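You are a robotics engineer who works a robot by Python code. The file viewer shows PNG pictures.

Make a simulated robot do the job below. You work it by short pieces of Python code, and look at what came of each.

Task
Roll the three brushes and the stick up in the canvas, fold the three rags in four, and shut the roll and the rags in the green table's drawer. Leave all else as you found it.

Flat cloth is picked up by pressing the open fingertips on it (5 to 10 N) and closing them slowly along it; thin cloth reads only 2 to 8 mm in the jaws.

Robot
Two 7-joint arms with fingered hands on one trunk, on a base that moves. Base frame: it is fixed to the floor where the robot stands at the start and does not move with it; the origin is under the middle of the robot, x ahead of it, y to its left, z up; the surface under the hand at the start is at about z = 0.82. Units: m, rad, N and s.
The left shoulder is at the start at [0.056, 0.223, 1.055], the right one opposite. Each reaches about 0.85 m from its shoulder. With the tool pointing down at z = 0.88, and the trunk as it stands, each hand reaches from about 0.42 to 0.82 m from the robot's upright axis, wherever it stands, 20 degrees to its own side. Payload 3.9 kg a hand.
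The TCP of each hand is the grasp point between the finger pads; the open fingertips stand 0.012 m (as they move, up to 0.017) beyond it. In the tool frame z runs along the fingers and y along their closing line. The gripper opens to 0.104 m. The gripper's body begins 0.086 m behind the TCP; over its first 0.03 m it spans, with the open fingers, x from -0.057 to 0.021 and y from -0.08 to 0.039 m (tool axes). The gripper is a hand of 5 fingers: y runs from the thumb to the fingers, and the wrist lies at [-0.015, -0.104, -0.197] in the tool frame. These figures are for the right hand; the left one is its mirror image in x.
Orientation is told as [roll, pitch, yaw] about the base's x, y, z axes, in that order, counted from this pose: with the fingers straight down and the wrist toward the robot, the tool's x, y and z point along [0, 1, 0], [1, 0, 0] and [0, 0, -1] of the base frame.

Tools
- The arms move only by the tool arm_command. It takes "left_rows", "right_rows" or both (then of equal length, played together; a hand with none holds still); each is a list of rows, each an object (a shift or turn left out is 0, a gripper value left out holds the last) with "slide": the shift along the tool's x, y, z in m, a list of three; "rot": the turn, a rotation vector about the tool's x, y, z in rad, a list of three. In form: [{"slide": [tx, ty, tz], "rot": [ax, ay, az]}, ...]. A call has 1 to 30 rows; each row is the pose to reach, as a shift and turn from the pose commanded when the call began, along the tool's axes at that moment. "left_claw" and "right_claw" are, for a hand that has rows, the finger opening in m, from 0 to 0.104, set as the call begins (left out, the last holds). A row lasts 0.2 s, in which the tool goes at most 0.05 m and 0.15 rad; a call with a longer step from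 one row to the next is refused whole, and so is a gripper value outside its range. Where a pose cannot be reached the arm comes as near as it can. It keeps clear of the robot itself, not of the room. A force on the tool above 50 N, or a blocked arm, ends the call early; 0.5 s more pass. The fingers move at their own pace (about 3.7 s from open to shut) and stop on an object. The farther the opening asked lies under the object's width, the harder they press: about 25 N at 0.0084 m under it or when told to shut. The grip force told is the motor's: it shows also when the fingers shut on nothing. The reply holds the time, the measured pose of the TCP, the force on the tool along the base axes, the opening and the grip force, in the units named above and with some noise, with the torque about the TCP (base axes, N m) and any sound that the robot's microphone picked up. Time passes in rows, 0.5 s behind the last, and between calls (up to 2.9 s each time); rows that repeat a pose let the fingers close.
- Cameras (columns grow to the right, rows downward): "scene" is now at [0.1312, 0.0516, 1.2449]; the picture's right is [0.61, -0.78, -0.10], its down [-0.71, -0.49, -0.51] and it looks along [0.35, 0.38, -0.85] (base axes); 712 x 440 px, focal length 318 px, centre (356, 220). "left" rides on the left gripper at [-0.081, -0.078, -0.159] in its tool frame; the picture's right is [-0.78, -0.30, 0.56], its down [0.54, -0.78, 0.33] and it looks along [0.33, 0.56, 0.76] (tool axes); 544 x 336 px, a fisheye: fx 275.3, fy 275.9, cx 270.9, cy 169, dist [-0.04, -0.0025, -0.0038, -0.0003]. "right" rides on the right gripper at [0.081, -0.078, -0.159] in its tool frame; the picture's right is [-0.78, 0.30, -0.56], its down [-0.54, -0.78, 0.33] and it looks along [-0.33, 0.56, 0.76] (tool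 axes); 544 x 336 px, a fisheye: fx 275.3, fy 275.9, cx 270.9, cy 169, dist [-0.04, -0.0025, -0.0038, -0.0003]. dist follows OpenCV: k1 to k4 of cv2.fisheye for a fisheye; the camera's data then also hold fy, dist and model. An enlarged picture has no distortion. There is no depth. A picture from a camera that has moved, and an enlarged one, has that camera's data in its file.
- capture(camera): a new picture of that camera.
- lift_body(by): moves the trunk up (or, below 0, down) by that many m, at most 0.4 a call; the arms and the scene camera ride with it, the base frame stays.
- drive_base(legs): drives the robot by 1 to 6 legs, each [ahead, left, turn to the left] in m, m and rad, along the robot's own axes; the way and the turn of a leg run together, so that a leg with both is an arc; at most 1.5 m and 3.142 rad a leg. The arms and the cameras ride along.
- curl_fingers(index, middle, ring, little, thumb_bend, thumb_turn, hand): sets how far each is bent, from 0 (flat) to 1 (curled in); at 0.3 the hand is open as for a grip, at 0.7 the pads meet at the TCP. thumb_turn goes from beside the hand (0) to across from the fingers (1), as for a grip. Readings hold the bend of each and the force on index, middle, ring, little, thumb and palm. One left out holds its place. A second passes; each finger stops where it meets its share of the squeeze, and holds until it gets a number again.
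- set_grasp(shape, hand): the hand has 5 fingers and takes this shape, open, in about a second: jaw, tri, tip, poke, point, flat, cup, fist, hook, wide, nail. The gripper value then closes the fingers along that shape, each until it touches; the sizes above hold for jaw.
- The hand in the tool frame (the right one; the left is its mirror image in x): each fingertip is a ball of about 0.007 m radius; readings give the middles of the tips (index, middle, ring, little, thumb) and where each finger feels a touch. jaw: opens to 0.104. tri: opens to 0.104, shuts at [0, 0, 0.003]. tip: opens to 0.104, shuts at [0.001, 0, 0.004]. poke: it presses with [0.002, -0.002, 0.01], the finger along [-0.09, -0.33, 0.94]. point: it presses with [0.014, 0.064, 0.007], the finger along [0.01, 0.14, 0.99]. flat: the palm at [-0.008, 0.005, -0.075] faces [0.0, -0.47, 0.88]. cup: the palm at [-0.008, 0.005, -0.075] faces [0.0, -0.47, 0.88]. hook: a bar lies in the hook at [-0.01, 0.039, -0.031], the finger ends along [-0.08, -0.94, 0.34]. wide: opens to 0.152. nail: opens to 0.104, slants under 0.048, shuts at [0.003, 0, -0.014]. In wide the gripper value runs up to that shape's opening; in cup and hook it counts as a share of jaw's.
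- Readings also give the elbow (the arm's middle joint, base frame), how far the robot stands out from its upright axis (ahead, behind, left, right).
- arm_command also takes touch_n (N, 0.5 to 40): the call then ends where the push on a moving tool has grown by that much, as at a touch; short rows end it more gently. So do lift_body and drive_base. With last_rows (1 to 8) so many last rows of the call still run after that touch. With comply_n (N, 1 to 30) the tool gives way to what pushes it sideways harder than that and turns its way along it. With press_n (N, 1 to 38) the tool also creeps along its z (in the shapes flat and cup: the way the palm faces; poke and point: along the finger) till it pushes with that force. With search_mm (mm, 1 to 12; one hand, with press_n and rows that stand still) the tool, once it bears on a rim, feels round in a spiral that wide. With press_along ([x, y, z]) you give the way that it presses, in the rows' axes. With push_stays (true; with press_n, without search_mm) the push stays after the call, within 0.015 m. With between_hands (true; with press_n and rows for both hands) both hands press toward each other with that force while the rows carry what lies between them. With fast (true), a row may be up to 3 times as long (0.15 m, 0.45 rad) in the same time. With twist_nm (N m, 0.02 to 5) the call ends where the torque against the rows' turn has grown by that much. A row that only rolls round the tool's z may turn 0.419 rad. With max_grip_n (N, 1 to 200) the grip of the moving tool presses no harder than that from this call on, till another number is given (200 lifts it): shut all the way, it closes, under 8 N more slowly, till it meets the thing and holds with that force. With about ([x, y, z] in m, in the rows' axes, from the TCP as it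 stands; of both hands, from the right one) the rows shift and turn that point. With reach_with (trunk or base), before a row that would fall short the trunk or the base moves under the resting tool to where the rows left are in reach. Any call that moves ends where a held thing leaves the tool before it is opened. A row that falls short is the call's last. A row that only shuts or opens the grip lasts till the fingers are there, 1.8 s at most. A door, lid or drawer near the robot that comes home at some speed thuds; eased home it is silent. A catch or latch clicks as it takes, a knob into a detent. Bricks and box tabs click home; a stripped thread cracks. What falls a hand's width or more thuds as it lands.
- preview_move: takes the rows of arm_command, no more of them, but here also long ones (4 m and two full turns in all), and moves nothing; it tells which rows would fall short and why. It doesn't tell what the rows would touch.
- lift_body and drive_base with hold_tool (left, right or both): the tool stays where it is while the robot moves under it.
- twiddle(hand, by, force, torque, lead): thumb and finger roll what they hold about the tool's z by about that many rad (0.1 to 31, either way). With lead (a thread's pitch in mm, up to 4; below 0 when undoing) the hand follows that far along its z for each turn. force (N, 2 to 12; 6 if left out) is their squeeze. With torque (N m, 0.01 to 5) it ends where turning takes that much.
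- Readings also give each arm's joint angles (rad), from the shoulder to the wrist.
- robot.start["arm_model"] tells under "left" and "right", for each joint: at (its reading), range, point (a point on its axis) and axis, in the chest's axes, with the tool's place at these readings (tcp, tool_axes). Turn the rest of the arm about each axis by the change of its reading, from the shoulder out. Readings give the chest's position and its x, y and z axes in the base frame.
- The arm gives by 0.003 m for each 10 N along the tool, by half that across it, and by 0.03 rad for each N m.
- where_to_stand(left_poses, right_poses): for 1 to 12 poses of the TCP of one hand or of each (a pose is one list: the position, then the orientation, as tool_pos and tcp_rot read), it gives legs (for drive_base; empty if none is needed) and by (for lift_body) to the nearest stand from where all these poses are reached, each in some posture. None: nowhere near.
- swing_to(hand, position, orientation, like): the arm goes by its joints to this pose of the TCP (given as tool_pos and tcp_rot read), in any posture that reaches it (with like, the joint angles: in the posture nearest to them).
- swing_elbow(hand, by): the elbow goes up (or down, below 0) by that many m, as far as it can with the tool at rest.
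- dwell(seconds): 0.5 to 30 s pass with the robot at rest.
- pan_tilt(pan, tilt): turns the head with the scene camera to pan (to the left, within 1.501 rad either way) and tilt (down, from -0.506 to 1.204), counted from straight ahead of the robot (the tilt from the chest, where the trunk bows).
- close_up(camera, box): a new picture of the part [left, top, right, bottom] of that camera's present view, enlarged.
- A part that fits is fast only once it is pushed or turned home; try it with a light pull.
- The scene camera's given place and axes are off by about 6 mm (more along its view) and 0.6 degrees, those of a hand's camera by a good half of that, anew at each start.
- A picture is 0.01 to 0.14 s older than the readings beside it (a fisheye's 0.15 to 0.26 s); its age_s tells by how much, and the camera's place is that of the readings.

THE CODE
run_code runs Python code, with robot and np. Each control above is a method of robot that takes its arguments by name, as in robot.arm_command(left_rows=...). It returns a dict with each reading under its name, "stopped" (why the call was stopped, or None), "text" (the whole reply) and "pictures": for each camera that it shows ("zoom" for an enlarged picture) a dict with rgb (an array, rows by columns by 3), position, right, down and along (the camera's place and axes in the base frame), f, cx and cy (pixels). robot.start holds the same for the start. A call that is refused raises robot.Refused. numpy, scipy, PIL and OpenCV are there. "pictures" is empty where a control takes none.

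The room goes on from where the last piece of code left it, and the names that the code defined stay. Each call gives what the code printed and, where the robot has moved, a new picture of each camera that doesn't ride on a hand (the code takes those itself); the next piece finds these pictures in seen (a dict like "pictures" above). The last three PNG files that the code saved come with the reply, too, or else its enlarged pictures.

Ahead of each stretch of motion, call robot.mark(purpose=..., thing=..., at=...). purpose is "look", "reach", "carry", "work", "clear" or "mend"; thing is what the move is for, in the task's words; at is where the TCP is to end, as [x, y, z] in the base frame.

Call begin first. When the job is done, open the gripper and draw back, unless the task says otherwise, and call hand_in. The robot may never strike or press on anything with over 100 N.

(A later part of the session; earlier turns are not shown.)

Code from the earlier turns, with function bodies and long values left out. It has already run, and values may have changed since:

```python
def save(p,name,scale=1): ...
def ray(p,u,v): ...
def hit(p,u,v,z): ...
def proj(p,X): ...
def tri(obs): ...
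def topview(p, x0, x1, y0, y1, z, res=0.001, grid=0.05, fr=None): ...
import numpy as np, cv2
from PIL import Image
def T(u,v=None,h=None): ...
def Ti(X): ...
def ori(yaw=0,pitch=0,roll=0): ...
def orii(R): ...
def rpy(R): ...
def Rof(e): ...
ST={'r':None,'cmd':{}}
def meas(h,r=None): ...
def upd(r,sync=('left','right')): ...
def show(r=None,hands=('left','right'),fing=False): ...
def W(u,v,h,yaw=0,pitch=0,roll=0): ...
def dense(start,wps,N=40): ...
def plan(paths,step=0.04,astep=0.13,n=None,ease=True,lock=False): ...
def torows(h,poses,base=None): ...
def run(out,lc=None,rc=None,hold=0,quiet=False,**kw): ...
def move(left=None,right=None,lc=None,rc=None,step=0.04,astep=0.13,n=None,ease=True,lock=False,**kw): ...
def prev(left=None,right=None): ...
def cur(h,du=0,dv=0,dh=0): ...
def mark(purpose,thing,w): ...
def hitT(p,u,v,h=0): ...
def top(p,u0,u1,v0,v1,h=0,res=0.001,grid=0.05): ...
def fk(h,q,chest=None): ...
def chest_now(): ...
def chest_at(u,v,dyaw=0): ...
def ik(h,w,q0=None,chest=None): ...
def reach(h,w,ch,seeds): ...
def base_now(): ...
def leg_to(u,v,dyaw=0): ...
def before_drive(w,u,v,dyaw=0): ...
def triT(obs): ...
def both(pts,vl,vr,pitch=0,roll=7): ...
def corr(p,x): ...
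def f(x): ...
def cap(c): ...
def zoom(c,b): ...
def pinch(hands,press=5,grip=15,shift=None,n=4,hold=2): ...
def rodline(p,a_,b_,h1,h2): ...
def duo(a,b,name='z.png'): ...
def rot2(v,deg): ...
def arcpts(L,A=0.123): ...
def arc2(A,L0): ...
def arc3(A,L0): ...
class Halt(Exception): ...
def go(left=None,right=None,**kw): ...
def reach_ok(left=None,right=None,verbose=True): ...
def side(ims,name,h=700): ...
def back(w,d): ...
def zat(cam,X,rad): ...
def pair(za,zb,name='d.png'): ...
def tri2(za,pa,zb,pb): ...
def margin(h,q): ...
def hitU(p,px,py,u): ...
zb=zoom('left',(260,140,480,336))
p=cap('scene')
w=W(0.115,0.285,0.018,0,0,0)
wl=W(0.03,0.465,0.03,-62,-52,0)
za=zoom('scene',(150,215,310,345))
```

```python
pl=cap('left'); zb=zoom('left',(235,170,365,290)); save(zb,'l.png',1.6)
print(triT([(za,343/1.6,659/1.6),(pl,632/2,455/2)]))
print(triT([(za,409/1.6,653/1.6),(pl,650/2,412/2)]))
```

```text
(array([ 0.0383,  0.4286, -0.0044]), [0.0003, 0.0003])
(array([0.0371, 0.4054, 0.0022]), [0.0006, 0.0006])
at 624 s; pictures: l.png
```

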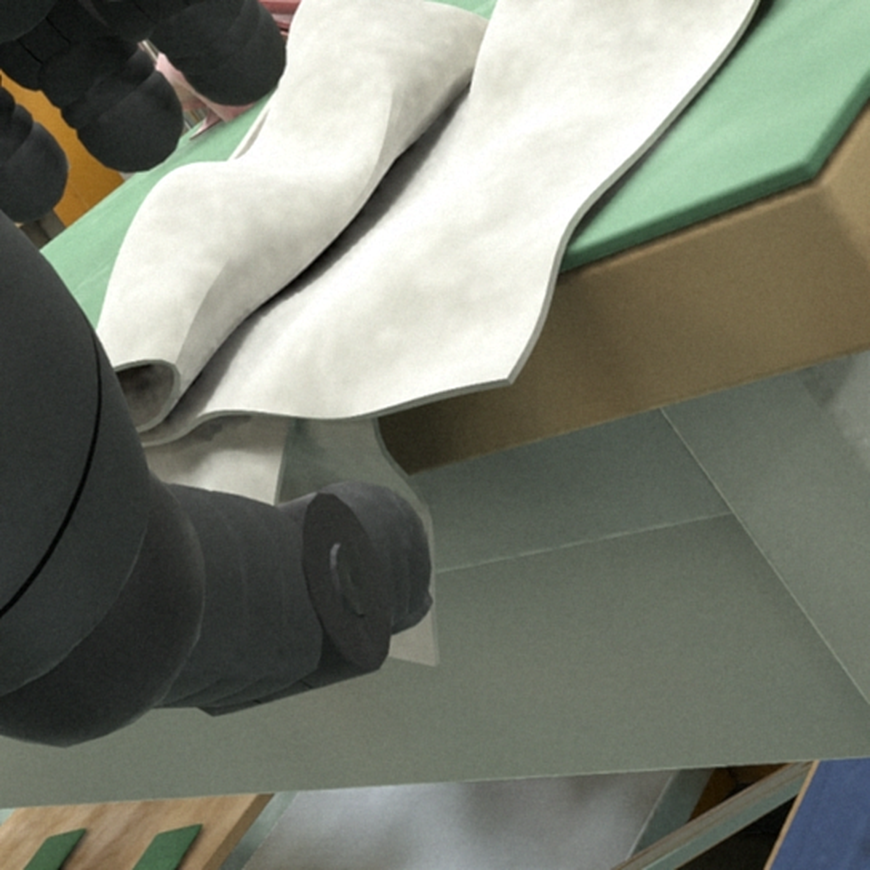

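```python
w=W(0.049,0.420,0.0062,-62,-52,0)
mark('mend','the white rag',w)
r=go(left=[W(0.036,0.448,0.010,-62,-52,0),w],step=0.015)
a=zat('left',(0.05,0.42,0),60)
r=move(left=[cur('left')],lc=0.0,max_grip_n=20,n=1,hold=2,ease=False)
b=zat('left',(0.05,0.42,0),60)
Image.fromarray(np.hstack([a['rgb'],b['rgb']])).save('d.png')
r=go(left=[cur('left',0.01,-0.005,0.05)],step=0.025)
if r['left_finger_force']>8:
    mark('carry','the white rag',W(0.23,0.26,0.47))
    r=go(left=[W(0.12,0.36,0.2,-45,-42,-10),W(0.23,0.26,0.47,-10,-25,-35)],right=[W(0.17,0.02,0.17,8,0,55)],rc=0.05,step=0.045)
```

```text
left uvh [0.0495 0.4191 0.0064] ypr [-62.2 -52.    0.2] F [-0.5  0.4  0.5] w 0.0484 gf 0.0 ff [0.1, 0.0, 0.0, 0.1, 0.0, 0.1] q [ 1.    1.37 -1.74  1.68  0.46  0.94  0.56]
  > left joints allow a turn about the tool's z of: [4.189, -1.571]
left uvh [0.0492 0.4201 0.0075] ypr [-62.2 -52.1   0.3] F [-0.9  1.3  3.7] w 0.0 gf 20.1 ff [0.1, 0.0, 0.0, 0.0, 0.0, 0.0] q [ 1.    1.37 -1.74  1.68  0.46  0.94  0.56]
  > left joints allow a turn about the tool's z of: [4.189, -1.571]
left uvh [0.0595 0.4143 0.0568] ypr [-62.2 -52.    0.2] F [-0.1  0.6  0.9] w 0.0 gf 19.9 ff [0.0, 0.1, 0.0, 0.0, 0.0, 0.1] q [ 1.08  1.44 -1.68  1.78  0.4   0.86  0.7 ]
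  > left joints allow a turn about the tool's z of: [4.363, -1.047]
PREVIEW: left hand would fall short: row 6 (row 6: joint 3, 7 at its end (1 is at the shoulder); short by 0.01 m and 0.035 rad; another posture of the arm reaches the last pose; with reach_with the robot looks for a place from which the rows are in reach)
left fingertips at the last pose, as now bent (base frame): [[0.537, 0.635, 1.291], [0.541, 0.649, 1.283], [0.541, 0.665, 1.275], [0.543, 0.684, 1.277], [0.529, 0.642, 1.285]]
right fingertips at the last pose, as now bent (base frame): [[0.523, 0.408, 0.993], [0.526, 0.399, 0.979], [0.53, 0.386, 0.967], [0.537, 0.37, 0.963], [0.487, 0.393, 0.989]]
Traceback (most recent call last):
  File "code161", line 11, in <module>
    r=go(left=[W(0.12,0.36,0.2,-45,-42,-10),W(0.23,0.26,0.47,-10,-25,-35)],right=[W(0.17,0.02,0.17,8,0,55)],rc=0.05,step=0.045)
  File "code113", line 8, in go
    if not reach_ok(left,right): raise Halt('out of reach')
                                 ^^^^^^^^^^^^^^^^^^^^^^^^^^
Halt: out of reach
at 629 s; pictures: scene, d.png
```

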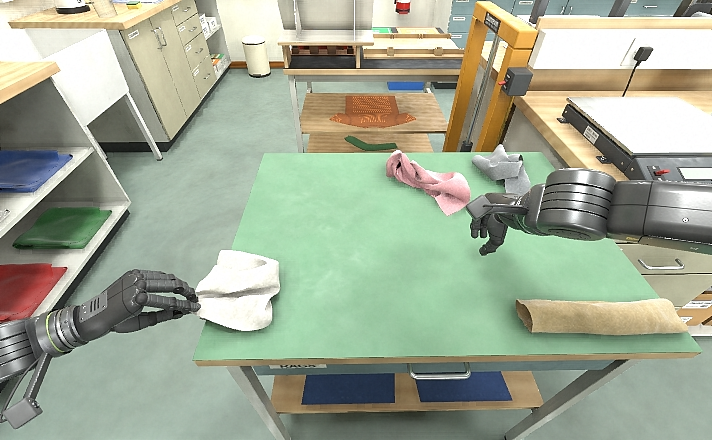

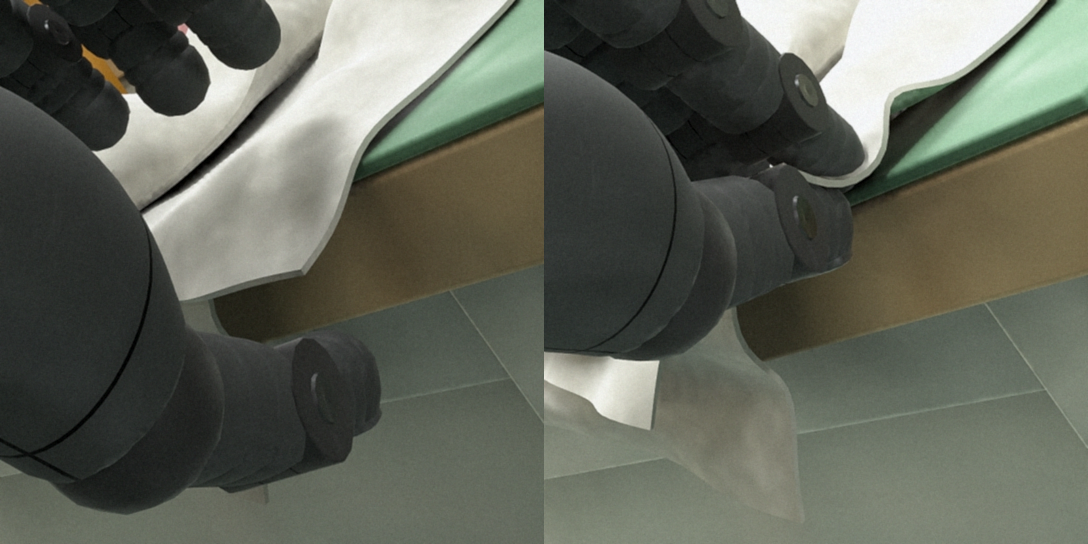

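```python
z=zoom('scene',(200,0,460,290)); save(z,'z.png',2)
pr=cap('right'); save(pr,'r.png',2)
save(cap('left'),'l.png',1.5)
```

```text
at 629 s; pictures: z.png, r.png, l.png
```

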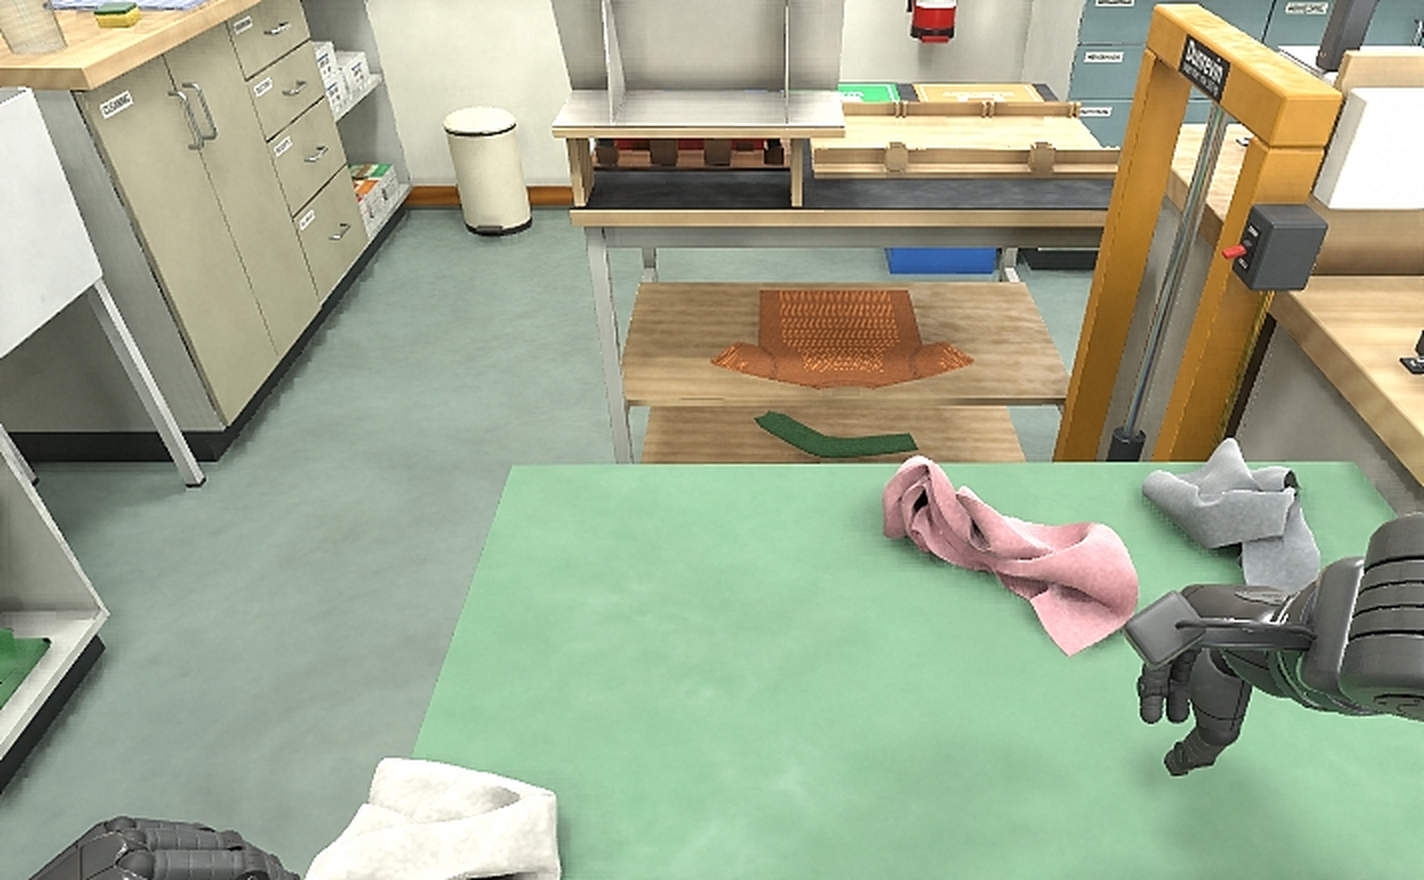

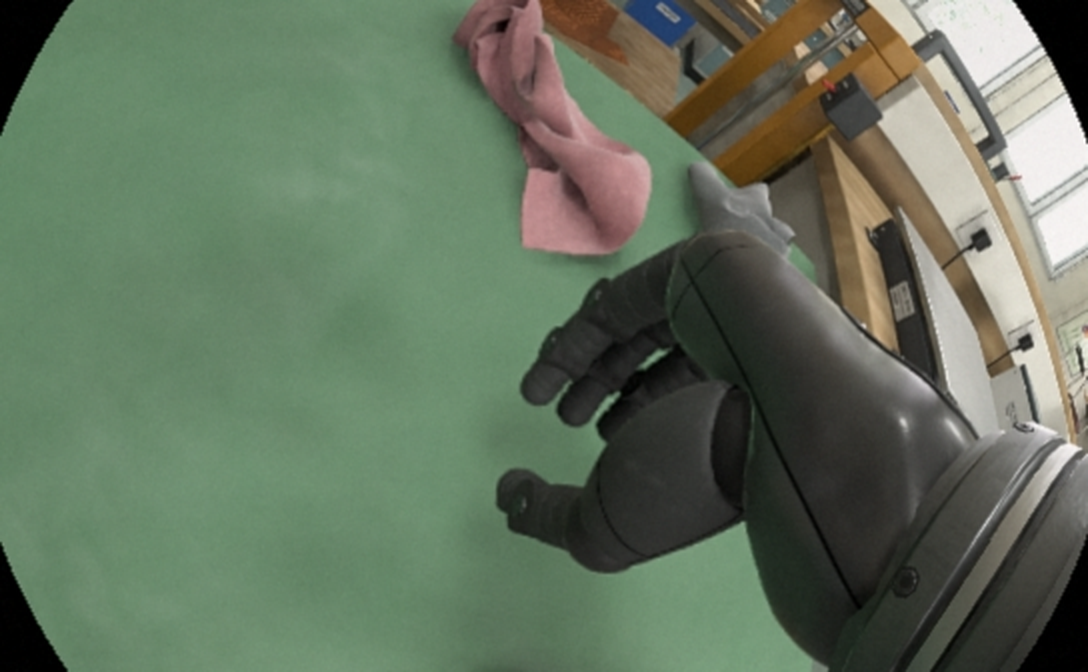

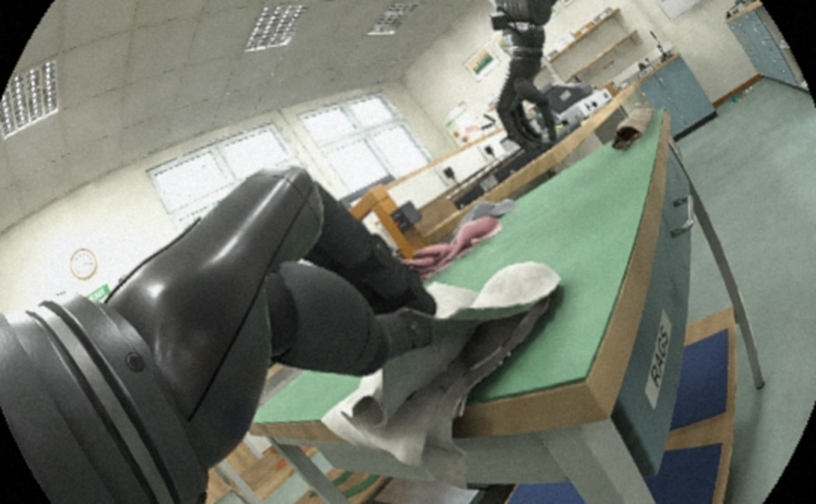

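```python
mark('carry','the white rag',W(0.23,0.26,0.47))
r=go(left=[W(0.09,0.385,0.15,-40,-25,0),W(0.16,0.32,0.31,-18,-12,-8),W(0.23,0.26,0.47,-10,-12,-35)],right=[W(0.17,0.02,0.17,8,0,55)],rc=0.05,step=0.045)
robot.dwell(seconds=1.5)
z=zoom('scene',(200,0,460,290)); save(z,'z.png',2)
pr=cap('right'); save(pr,'r.png',2)
save(cap('left'),'l.png',1.5)
```

```text
PREVIEW: left hand would fall short: row 4, 5, 6, 7 (row 4: joint 2, 7 at its end (1 is at the shoulder); short by 0.009 m and 0.017 rad; another posture of the arm reaches the last pose; with reach_with the robot looks for a place from which the rows are in reach)
left fingertips at the last pose, as now bent (base frame): [[0.537, 0.635, 1.29], [0.539, 0.649, 1.281], [0.538, 0.665, 1.274], [0.54, 0.685, 1.276], [0.528, 0.642, 1.286]]
right fingertips at the last pose, as now bent (base frame): [[0.523, 0.408, 0.993], [0.526, 0.399, 0.979], [0.53, 0.386, 0.967], [0.537, 0.37, 0.963], [0.487, 0.393, 0.989]]
Traceback (most recent call last):
  File "code163", line 2, in <module>
    r=go(left=[W(0.09,0.385,0.15,-40,-25,0),W(0.16,0.32,0.31,-18,-12,-8),W(0.23,0.26,0.47,-10,-12,-35)],right=[W(0.17,0.02,0.17,8,0,55)],rc=0.05,step=0.045)
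  File "code113", line 8, in go
    if not reach_ok(left,right): raise Halt('out of reach')
                                 ^^^^^^^^^^^^^^^^^^^^^^^^^^
Halt: out of reach
at 629 s; pictures: scene
```

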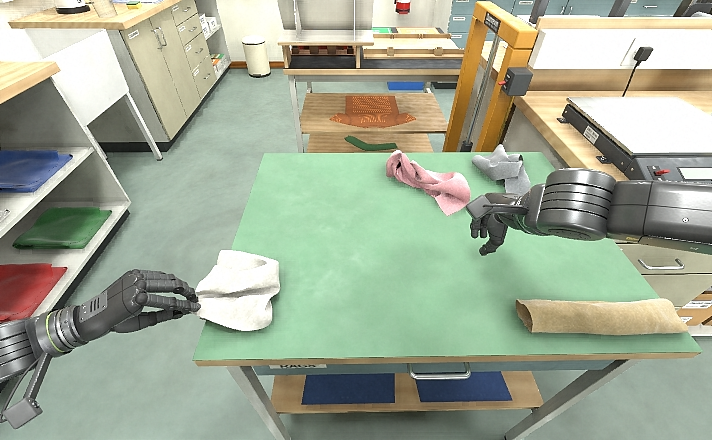

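```python
def reach_ok(left=None,right=None,verbose=True,step=0.045,astep=0.14):
    paths={h:w for h,w in(('left',left),('right',right)) if w}
    for k in (1,1.5,2.2):
        out=plan(paths,step=step*k,astep=astep*k,ease=False)
        if len(next(iter(out.values())))<=30: break
    a={h+'_rows':torows(h,v[:30]) for h,v in out.items()}
    t=robot.preview_move(**a)['text']; good=t.startswith('every row is in reach')
    if not good and verbose: print('PREVIEW:',t[:330])
    return good
end=W(0.23,0.26,0.47,-10,-12,-35)
cands={'a':[W(0.07,0.41,0.08,-30,-25,0),W(0.10,0.37,0.11,0,0,0),W(0.16,0.32,0.3,-5,-8,-10),end],
'b':[W(0.08,0.40,0.11,-30,-30,5),W(0.11,0.37,0.18,-5,-12,5),W(0.17,0.32,0.32,-5,-10,-10),end],
'c':[W(0.08,0.40,0.11,-40,-25,10),W(0.11,0.37,0.18,-15,-5,10),W(0.17,0.32,0.32,-8,-8,-10),end],
'd':[W(0.08,0.40,0.11,-25,-35,0),W(0.11,0.37,0.2,0,-20,0),W(0.17,0.32,0.33,-5,-14,-12),end]}
for k,v in cands.items(): print(k,reach_ok(left=v))
qa=np.array(ST['r']['left_joint angles']); qb,e=ik('left',end,q0=[2.48,0.61,-2.0,1.33,2.39,-0.84,0.68]); print(np.round(qb,2),e)
for t in np.linspace(0,1,9): p_,R_,_=fk('left',qa+(qb-qa)*t); print(np.round(Ti(p_),3),orii(R_))
```

```text
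a True
b True
c True
d True
[ 2.48  0.67 -2.02  1.34  2.31 -0.81  0.56] 3.3168336465681427e-06
[0.058 0.413 0.058] [-62.5 -51.9   0.5]
[0.15  0.415 0.094] [-46.8 -53.1  -3.9]
[0.224 0.415 0.135] [-30.7 -51.9 -11.8]
[0.279 0.409 0.181] [-17.4 -48.  -19.9]
[0.314 0.394 0.232] [ -8.5 -41.9 -26.2]
[0.327 0.37  0.287] [ -4.1 -34.5 -30.3]
[0.317 0.337 0.346] [ -3.4 -26.8 -32.9]
[0.285 0.299 0.408] [ -5.6 -19.1 -34.3]
[0.23 0.26 0.47] [-10. -12. -35.]
at 629 s; pictures: scene
```

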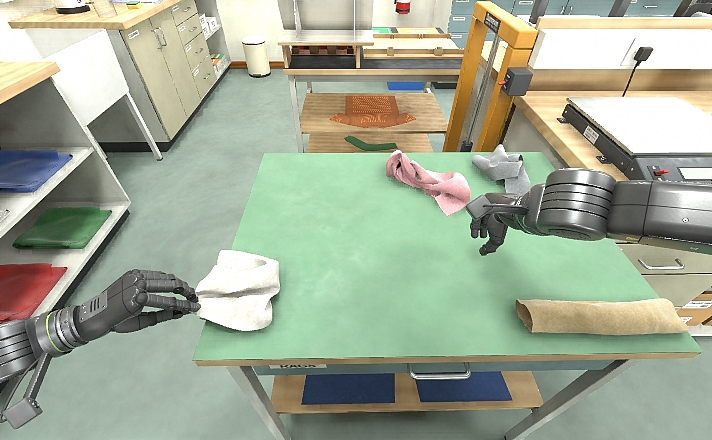

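```python
mark('carry','the white rag',end)
r=go(left=cands['d'],right=[W(0.17,0.02,0.17,8,0,55)],rc=0.05,step=0.045,astep=0.14)
```

```text
left uvh [0.2302 0.261  0.4701] ypr [-10.  -12.2 -34.9] F [0.3 0.9 0.2] w 0.0 gf 20.1 ff [0.0, 0.0, 0.1, 0.0, 0.0, 0.0] q [ 1.65  0.37 -0.41  1.35  1.14 -1.65  0.69]
right uvh [0.17   0.0204 0.17  ] ypr [ 8.1  0.3 54.9] F [-0.2 -0.4 -0.5] w 0.0497 gf 0.0 ff [0.0, 0.0, 0.0, 0.1, 0.0, 0.0] q [ 1.7   1.07 -1.76  1.82 -1.03  0.4  -2.59]
  > left joints allow a turn about the tool's z of: [1.396, -1.571]
  > right joints allow a turn about the tool's z of: [2.967, -0.175]
at 636 s; pictures: scene
```

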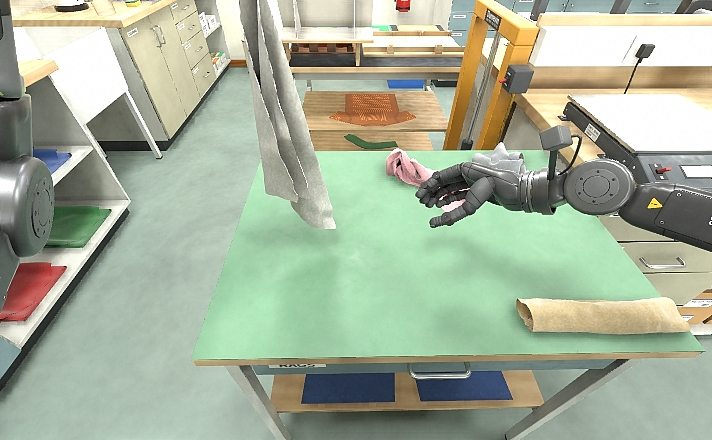

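```python
z=zoom('scene',(200,0,460,290)); save(z,'z.png',2)
pr=cap('right'); save(pr,'r.png',2)
save(cap('left'),'l.png',1.5)
```

```text
at 639 s; pictures: z.png, r.png, l.png
```

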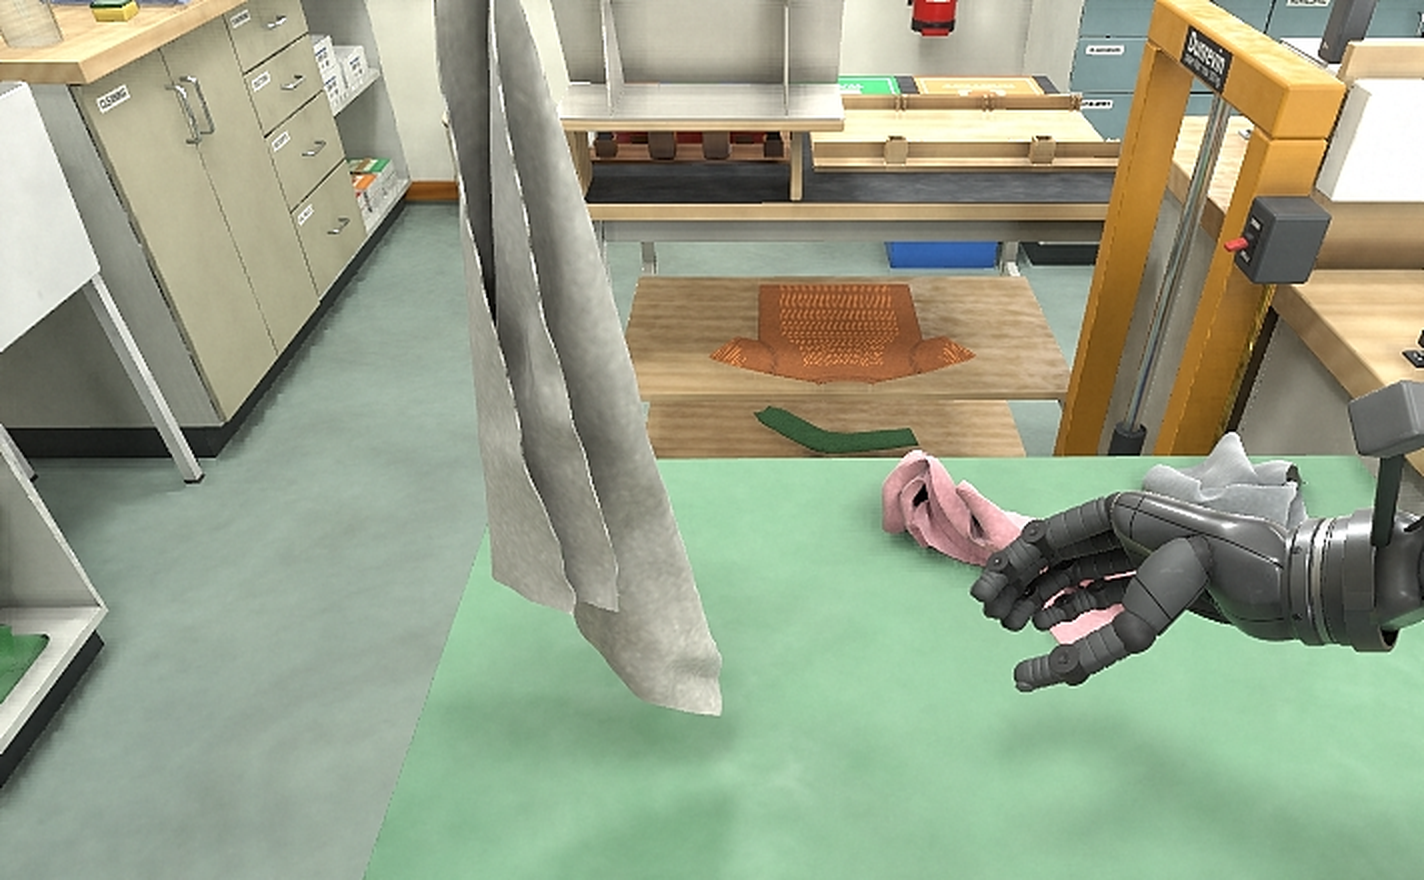

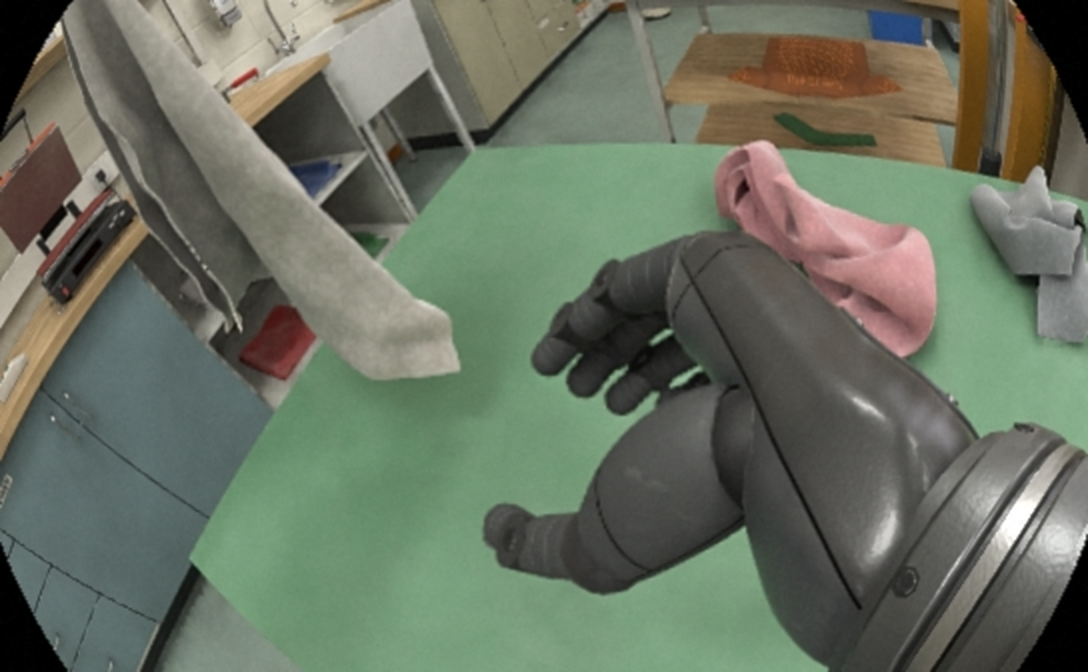

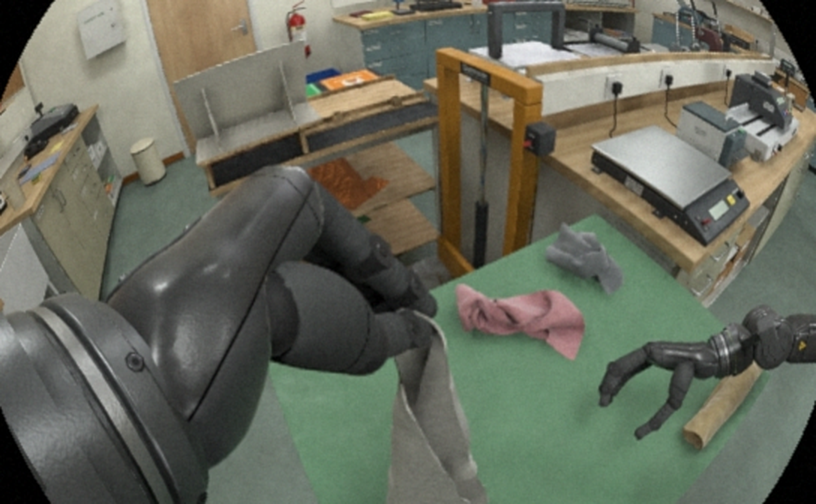

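```python
P1=triT([(z,618/2,610/2),(pr,240/2,333/2)]); print(P1)
za=zat('scene',P1[0]+[0,0.01,0.02],35); zb=zat('right',P1[0]+[0,0.01,0.02],45); pair(za,zb)
```

```text
(array([0.1747, 0.2317, 0.1799]), [0.0014, 0.0014])
offset 712
at 641 s; pictures: d.png
```

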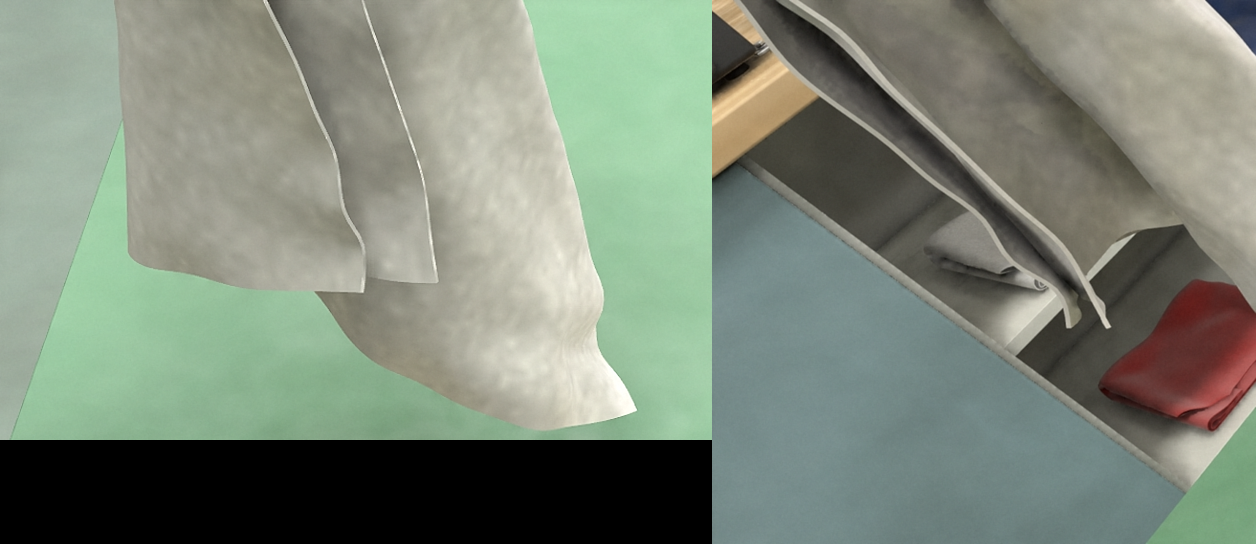

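```python
P1,e=tri2(za,(437,282),zb,(1108,327)); print(P1,e)
P2,e=tri2(za,(363,292),zb,(1068,327)); print(P2,e)
print('edge1',tri2(za,(422,175),zb,(1058,248)))
print('edge2',tri2(za,(342,200),zb,(1005,255)))
print('low',tri2(za,(637,410),cap('right'),(458/2,372/2)))
zc=zoom('left',(245,230,345,336)); save(zc,'l.png',1.3)
print(proj(zc,T(P1)),proj(zc,T(P2)))
```

```text
[0.1737 0.2226 0.1825] [0.0015, 0.0015]
[0.1707 0.2413 0.1819] [0.0016, 0.0016]
edge1 (array([0.1825, 0.2243, 0.2084]), [0.0001, 0.0001])
edge2 (array([0.1757, 0.2439, 0.2077]), [0.0014, 0.0014])
low (array([0.2541, 0.1758, 0.0529]), [0.0025, 0.0025])
[404.691  543.5595] [363.1291 586.1611]
at 641 s; pictures: l.png
```

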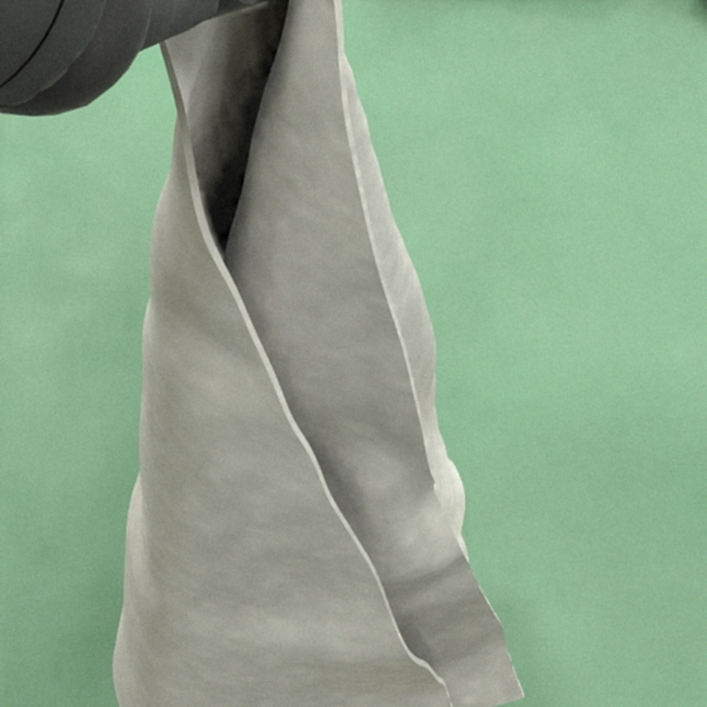

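```python
w=W(0.188,0.2285,0.201,-20,0,55)
mark('reach','the white rag',w)
r=go(right=[W(0.168,0.17,0.215,-18,0,55),W(0.178,0.2,0.208,-20,0,55),w],rc=0.022,step=0.028)
a=zat('right',P1,50)
r=move(right=[cur('right')],rc=0.0,max_grip_n=20,n=1,hold=2,ease=False)
b=zat('right',P1,50)
Image.fromarray(np.hstack([a['rgb'],b['rgb']])).save('d.png')
save(zat('scene',P1+[0,0,0.02],35),'z.png',1.3)
```

```text
right uvh [0.1874 0.2285 0.2022] ypr [-19.8   0.   55.3] F [-0.4 -0.7 -0.5] w 0.0218 gf 0.1 ff [0.0, 0.0, 0.0, 0.0, 0.0, 0.1] q [ 1.71  0.45 -1.67  1.96 -2.61  1.03 -0.59]
  > right joints allow a turn about the tool's z of: [6.283, -0.349]
right uvh [0.1869 0.2281 0.2023] ypr [-19.8   0.   55.3] F [-0.2 -0.4  0.5] w 0.0 gf 19.7 ff [0.1, 0.0, 0.0, 0.0, 0.0, 0.1] q [ 1.71  0.45 -1.67  1.96 -2.62  1.03 -0.59]
  > right joints allow a turn about the tool's z of: [6.283, -0.349]
at 649 s; pictures: scene, d.png, z.png
```

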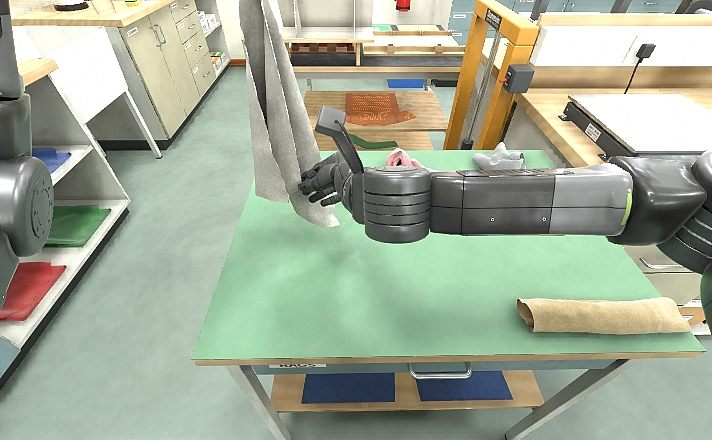

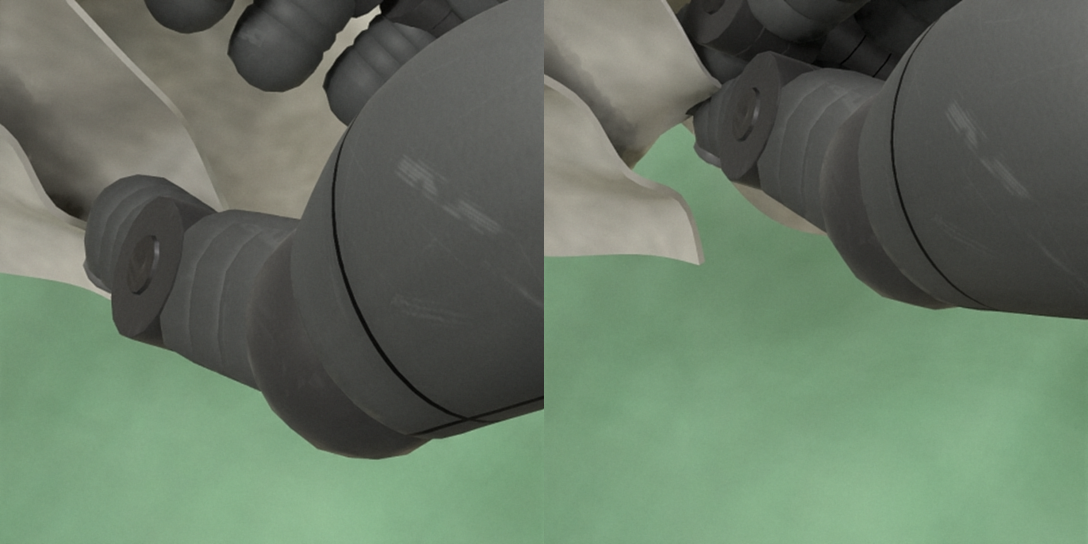

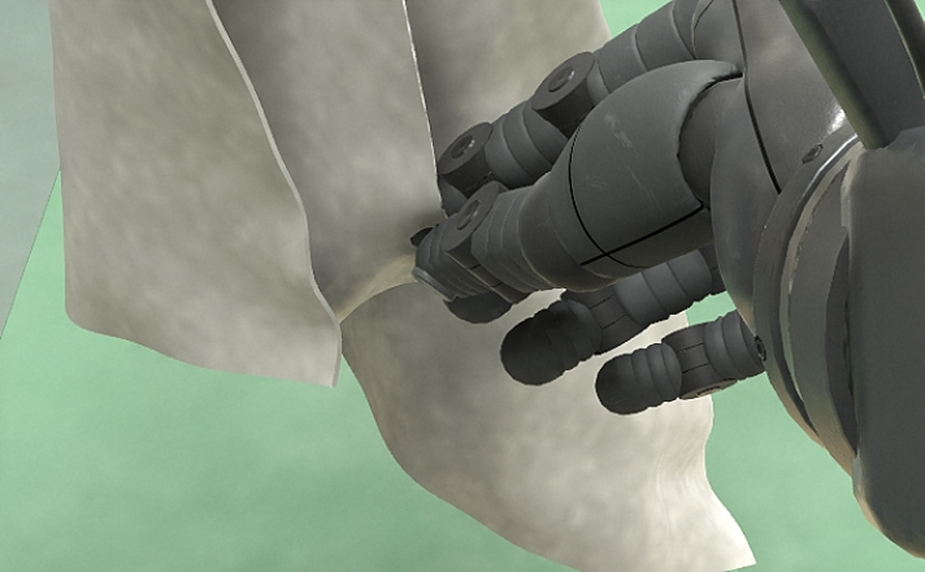

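```python
mark('work','the white rag',W(0.04,0.413,0.325))
r=go(left=[W(0.17,0.35,0.42,-5,-3,-38),W(0.05,0.413,0.325,0,10,-40)],right=[W(0.14,0.15,0.26,-10,4,30),W(0.05,0.135,0.325,0,10,0)],step=0.04,astep=0.13,lock=True)
```

```text
left uvh [0.0489 0.4131 0.3249] ypr [ -0.1  10.1 -40.4] F [ 0.1 -0.3  0. ] w 0.0 gf 20.0 ff [0.0, 0.0, 0.0, 0.0, 0.1, 0.1] q [ 1.04  1.12 -0.15  2.01  1.74 -1.67  1.09]
right uvh [0.0496 0.1363 0.3245] ypr [-0.2 10.  -0.1] F [-0.4  1.5 -1. ] w 0.0 gf 19.8 ff [0.1, 0.0, 0.0, 0.0, 0.1, 0.0] q [ 2.34  0.39 -1.62  1.82 -1.36  1.55 -1.72]
  > left joints allow a turn about the tool's z of: [2.443, -2.269]
  > right joints allow a turn about the tool's z of: [1.745, -1.222]
at 652 s; pictures: scene
```

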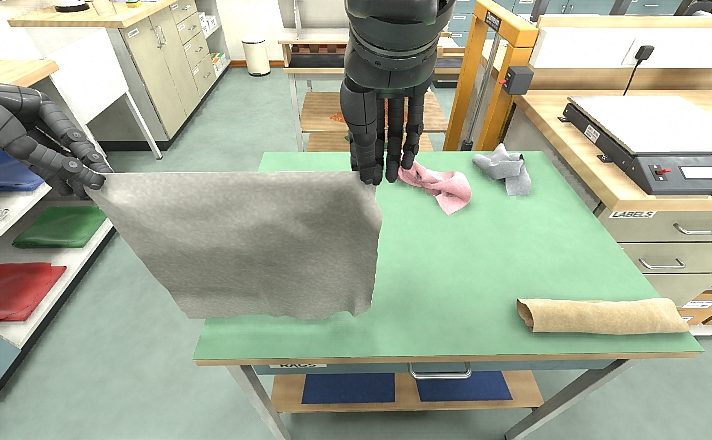

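```python
p=cap('scene'); save(p,'s.png',2)
pl=cap('left'); pr=cap('right'); duo(pl,pr,'d.png')
```

```text
at 654 s; pictures: s.png, d.png
```

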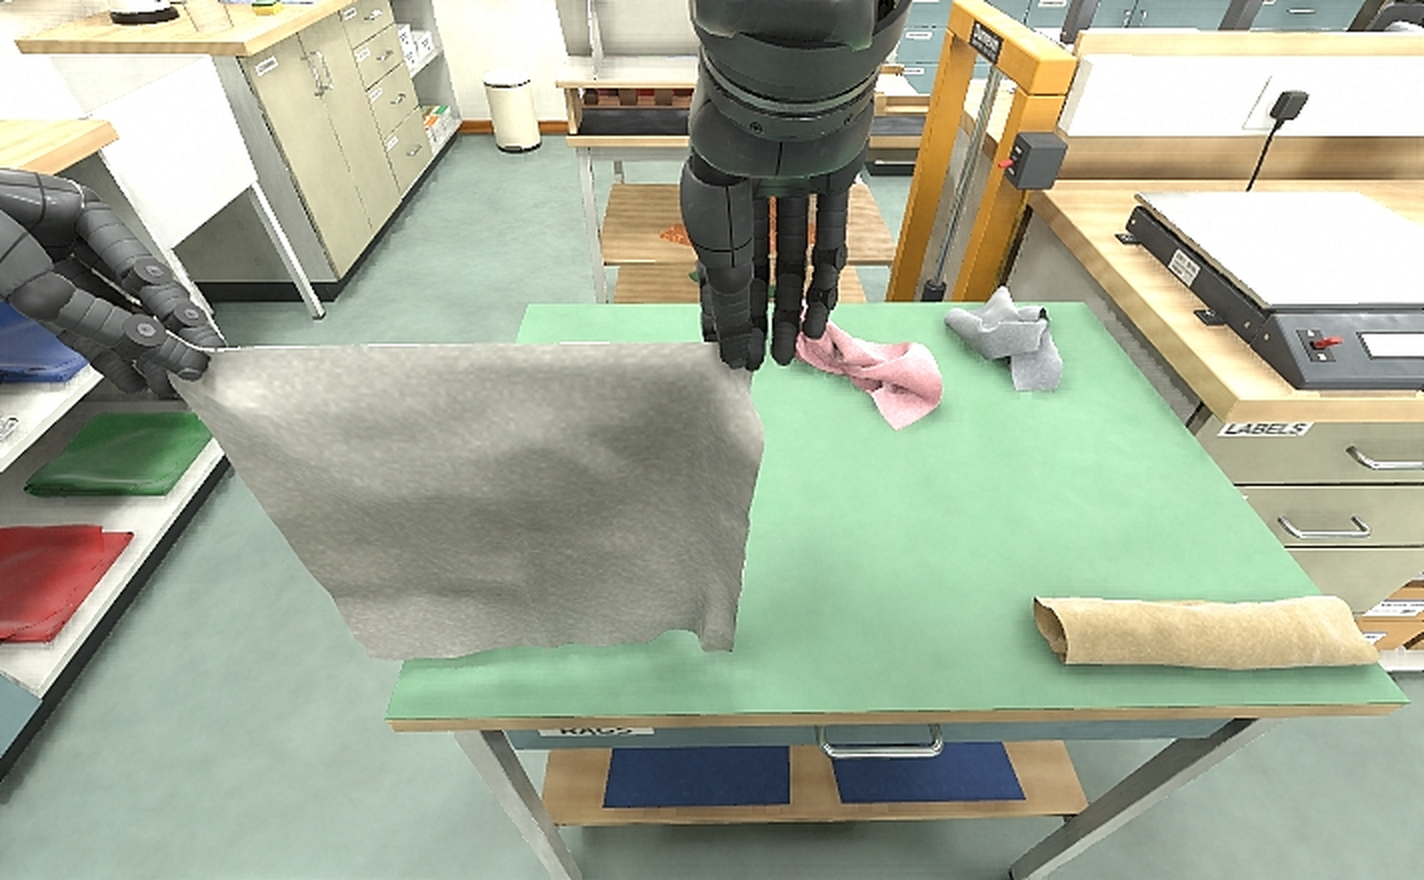

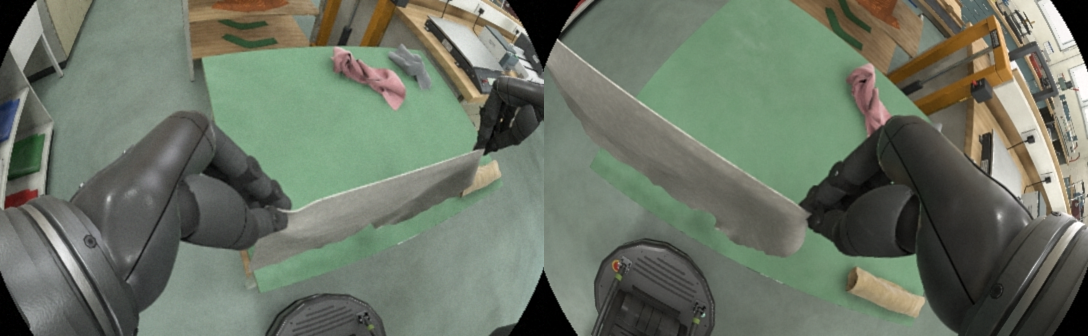

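```python
print('corners',hitU(p,372/2,657/2,0.05),hitU(p,733/2,650/2,0.05))
Pp=[(0.026,0.315),(0.10,0.276),(0.172,0.233),(0.258,0.164),(0.313,0.101)]
LW=[W(u,0.413,h,0,10,-40) for u,h in Pp]; RW=[W(u,0.1375,h,0,10,0) for u,h in Pp]
mark('work','the white rag',LW[-1])
r=go(left=LW,right=RW,step=0.028,lock=True)
print(Ti(r['left_elbow']))
p=cap('scene')
Image.fromarray(top(p,-0.02,0.4,0.05,0.5,0.002,0.0006)).save('t.png')
duo(cap('left'),cap('right'),'d.png')
```

```text
corners [ 0.05    0.4346 -0.0009] [0.05   0.1225 0.0071]
left uvh [0.3123 0.415  0.1   ] ypr [ -0.2  10.2 -40. ] F [ 0.1 -0.9  0.9] w 0.0 gf 19.7 ff [0.1, 0.0, 0.0, 0.0, 0.0, 0.0] q [ 1.11  0.59 -0.49  0.99  1.3  -1.3   0.34]
right uvh [0.3135 0.1381 0.1011] ypr [-0.2 10.1 -0. ] F [-0.1  1.6 -0.3] w 0.0 gf 20.7 ff [0.1, 0.0, 0.1, 0.0, 0.0, 0.0] q [ 1.76  0.05 -1.83  0.85 -1.66  1.13 -2.28]
  > left joints allow a turn about the tool's z of: [0.698, -1.222]
  > right joints allow a turn about the tool's z of: [0.524, -0.524]
[-0.0621  0.5488  0.185 ]
at 661 s; pictures: scene, t.png, d.png
```

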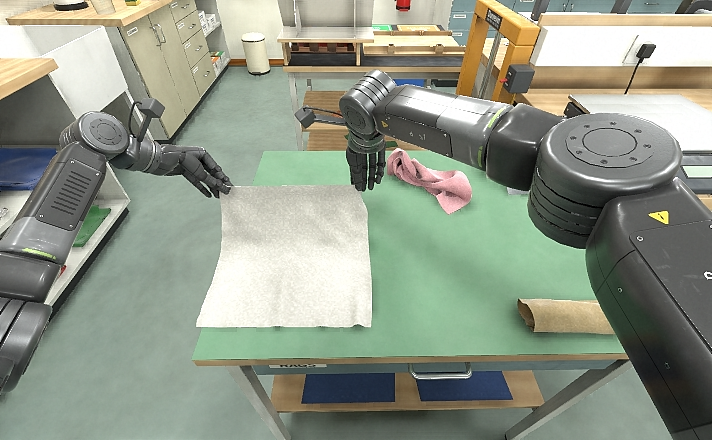

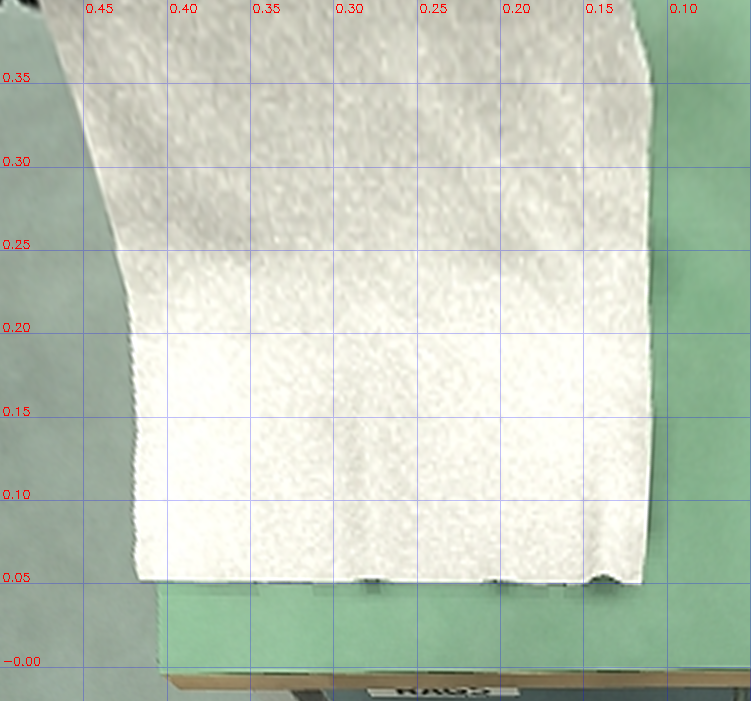

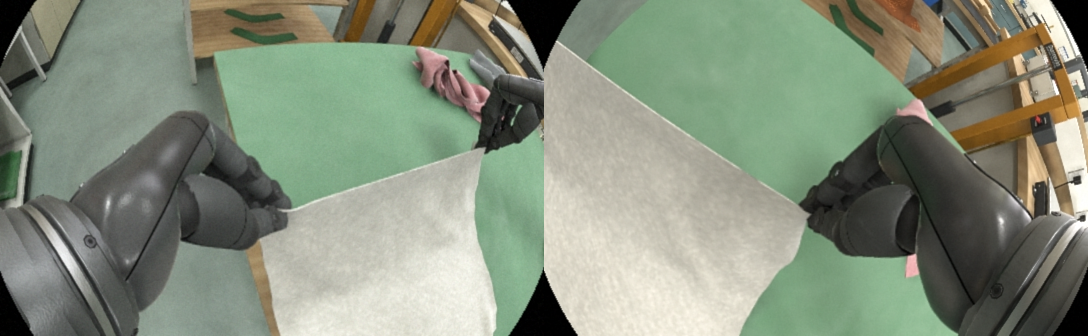

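```python
r=go(left=[W(0.328,0.434,0.09,0,2,-40)],right=[W(0.328,0.158,0.09,0,2,0)],step=0.014,lock=True)
p=cap('scene')
Image.fromarray(top(p,-0.02,0.4,0.05,0.5,0.0,0.0006)).save('t.png')
```

```text
left uvh [0.3279 0.4331 0.0909] ypr [  0.5   2.2 -40. ] F [-0.4 -0.6  0.5] w 0.0 gf 20.0 ff [0.1, 0.0, 0.1, 0.0, 0.0, 0.1] q [ 1.06  0.6  -0.44  0.98  1.31 -1.17  0.21]
right uvh [0.3283 0.1575 0.0901] ypr [0.2 2.  0.2] F [ 0.2  1.1 -0.7] w 0.0 gf 19.9 ff [0.0, 0.1, 0.0, 0.1, 0.0, 0.0] q [ 1.76  0.04 -1.89  0.91 -1.8   1.   -2.13]
  > left joints allow a turn about the tool's z of: [0.698, -1.396]
  > right joints allow a turn about the tool's z of: [0.698, -0.524]
at 667 s; pictures: scene, t.png
```

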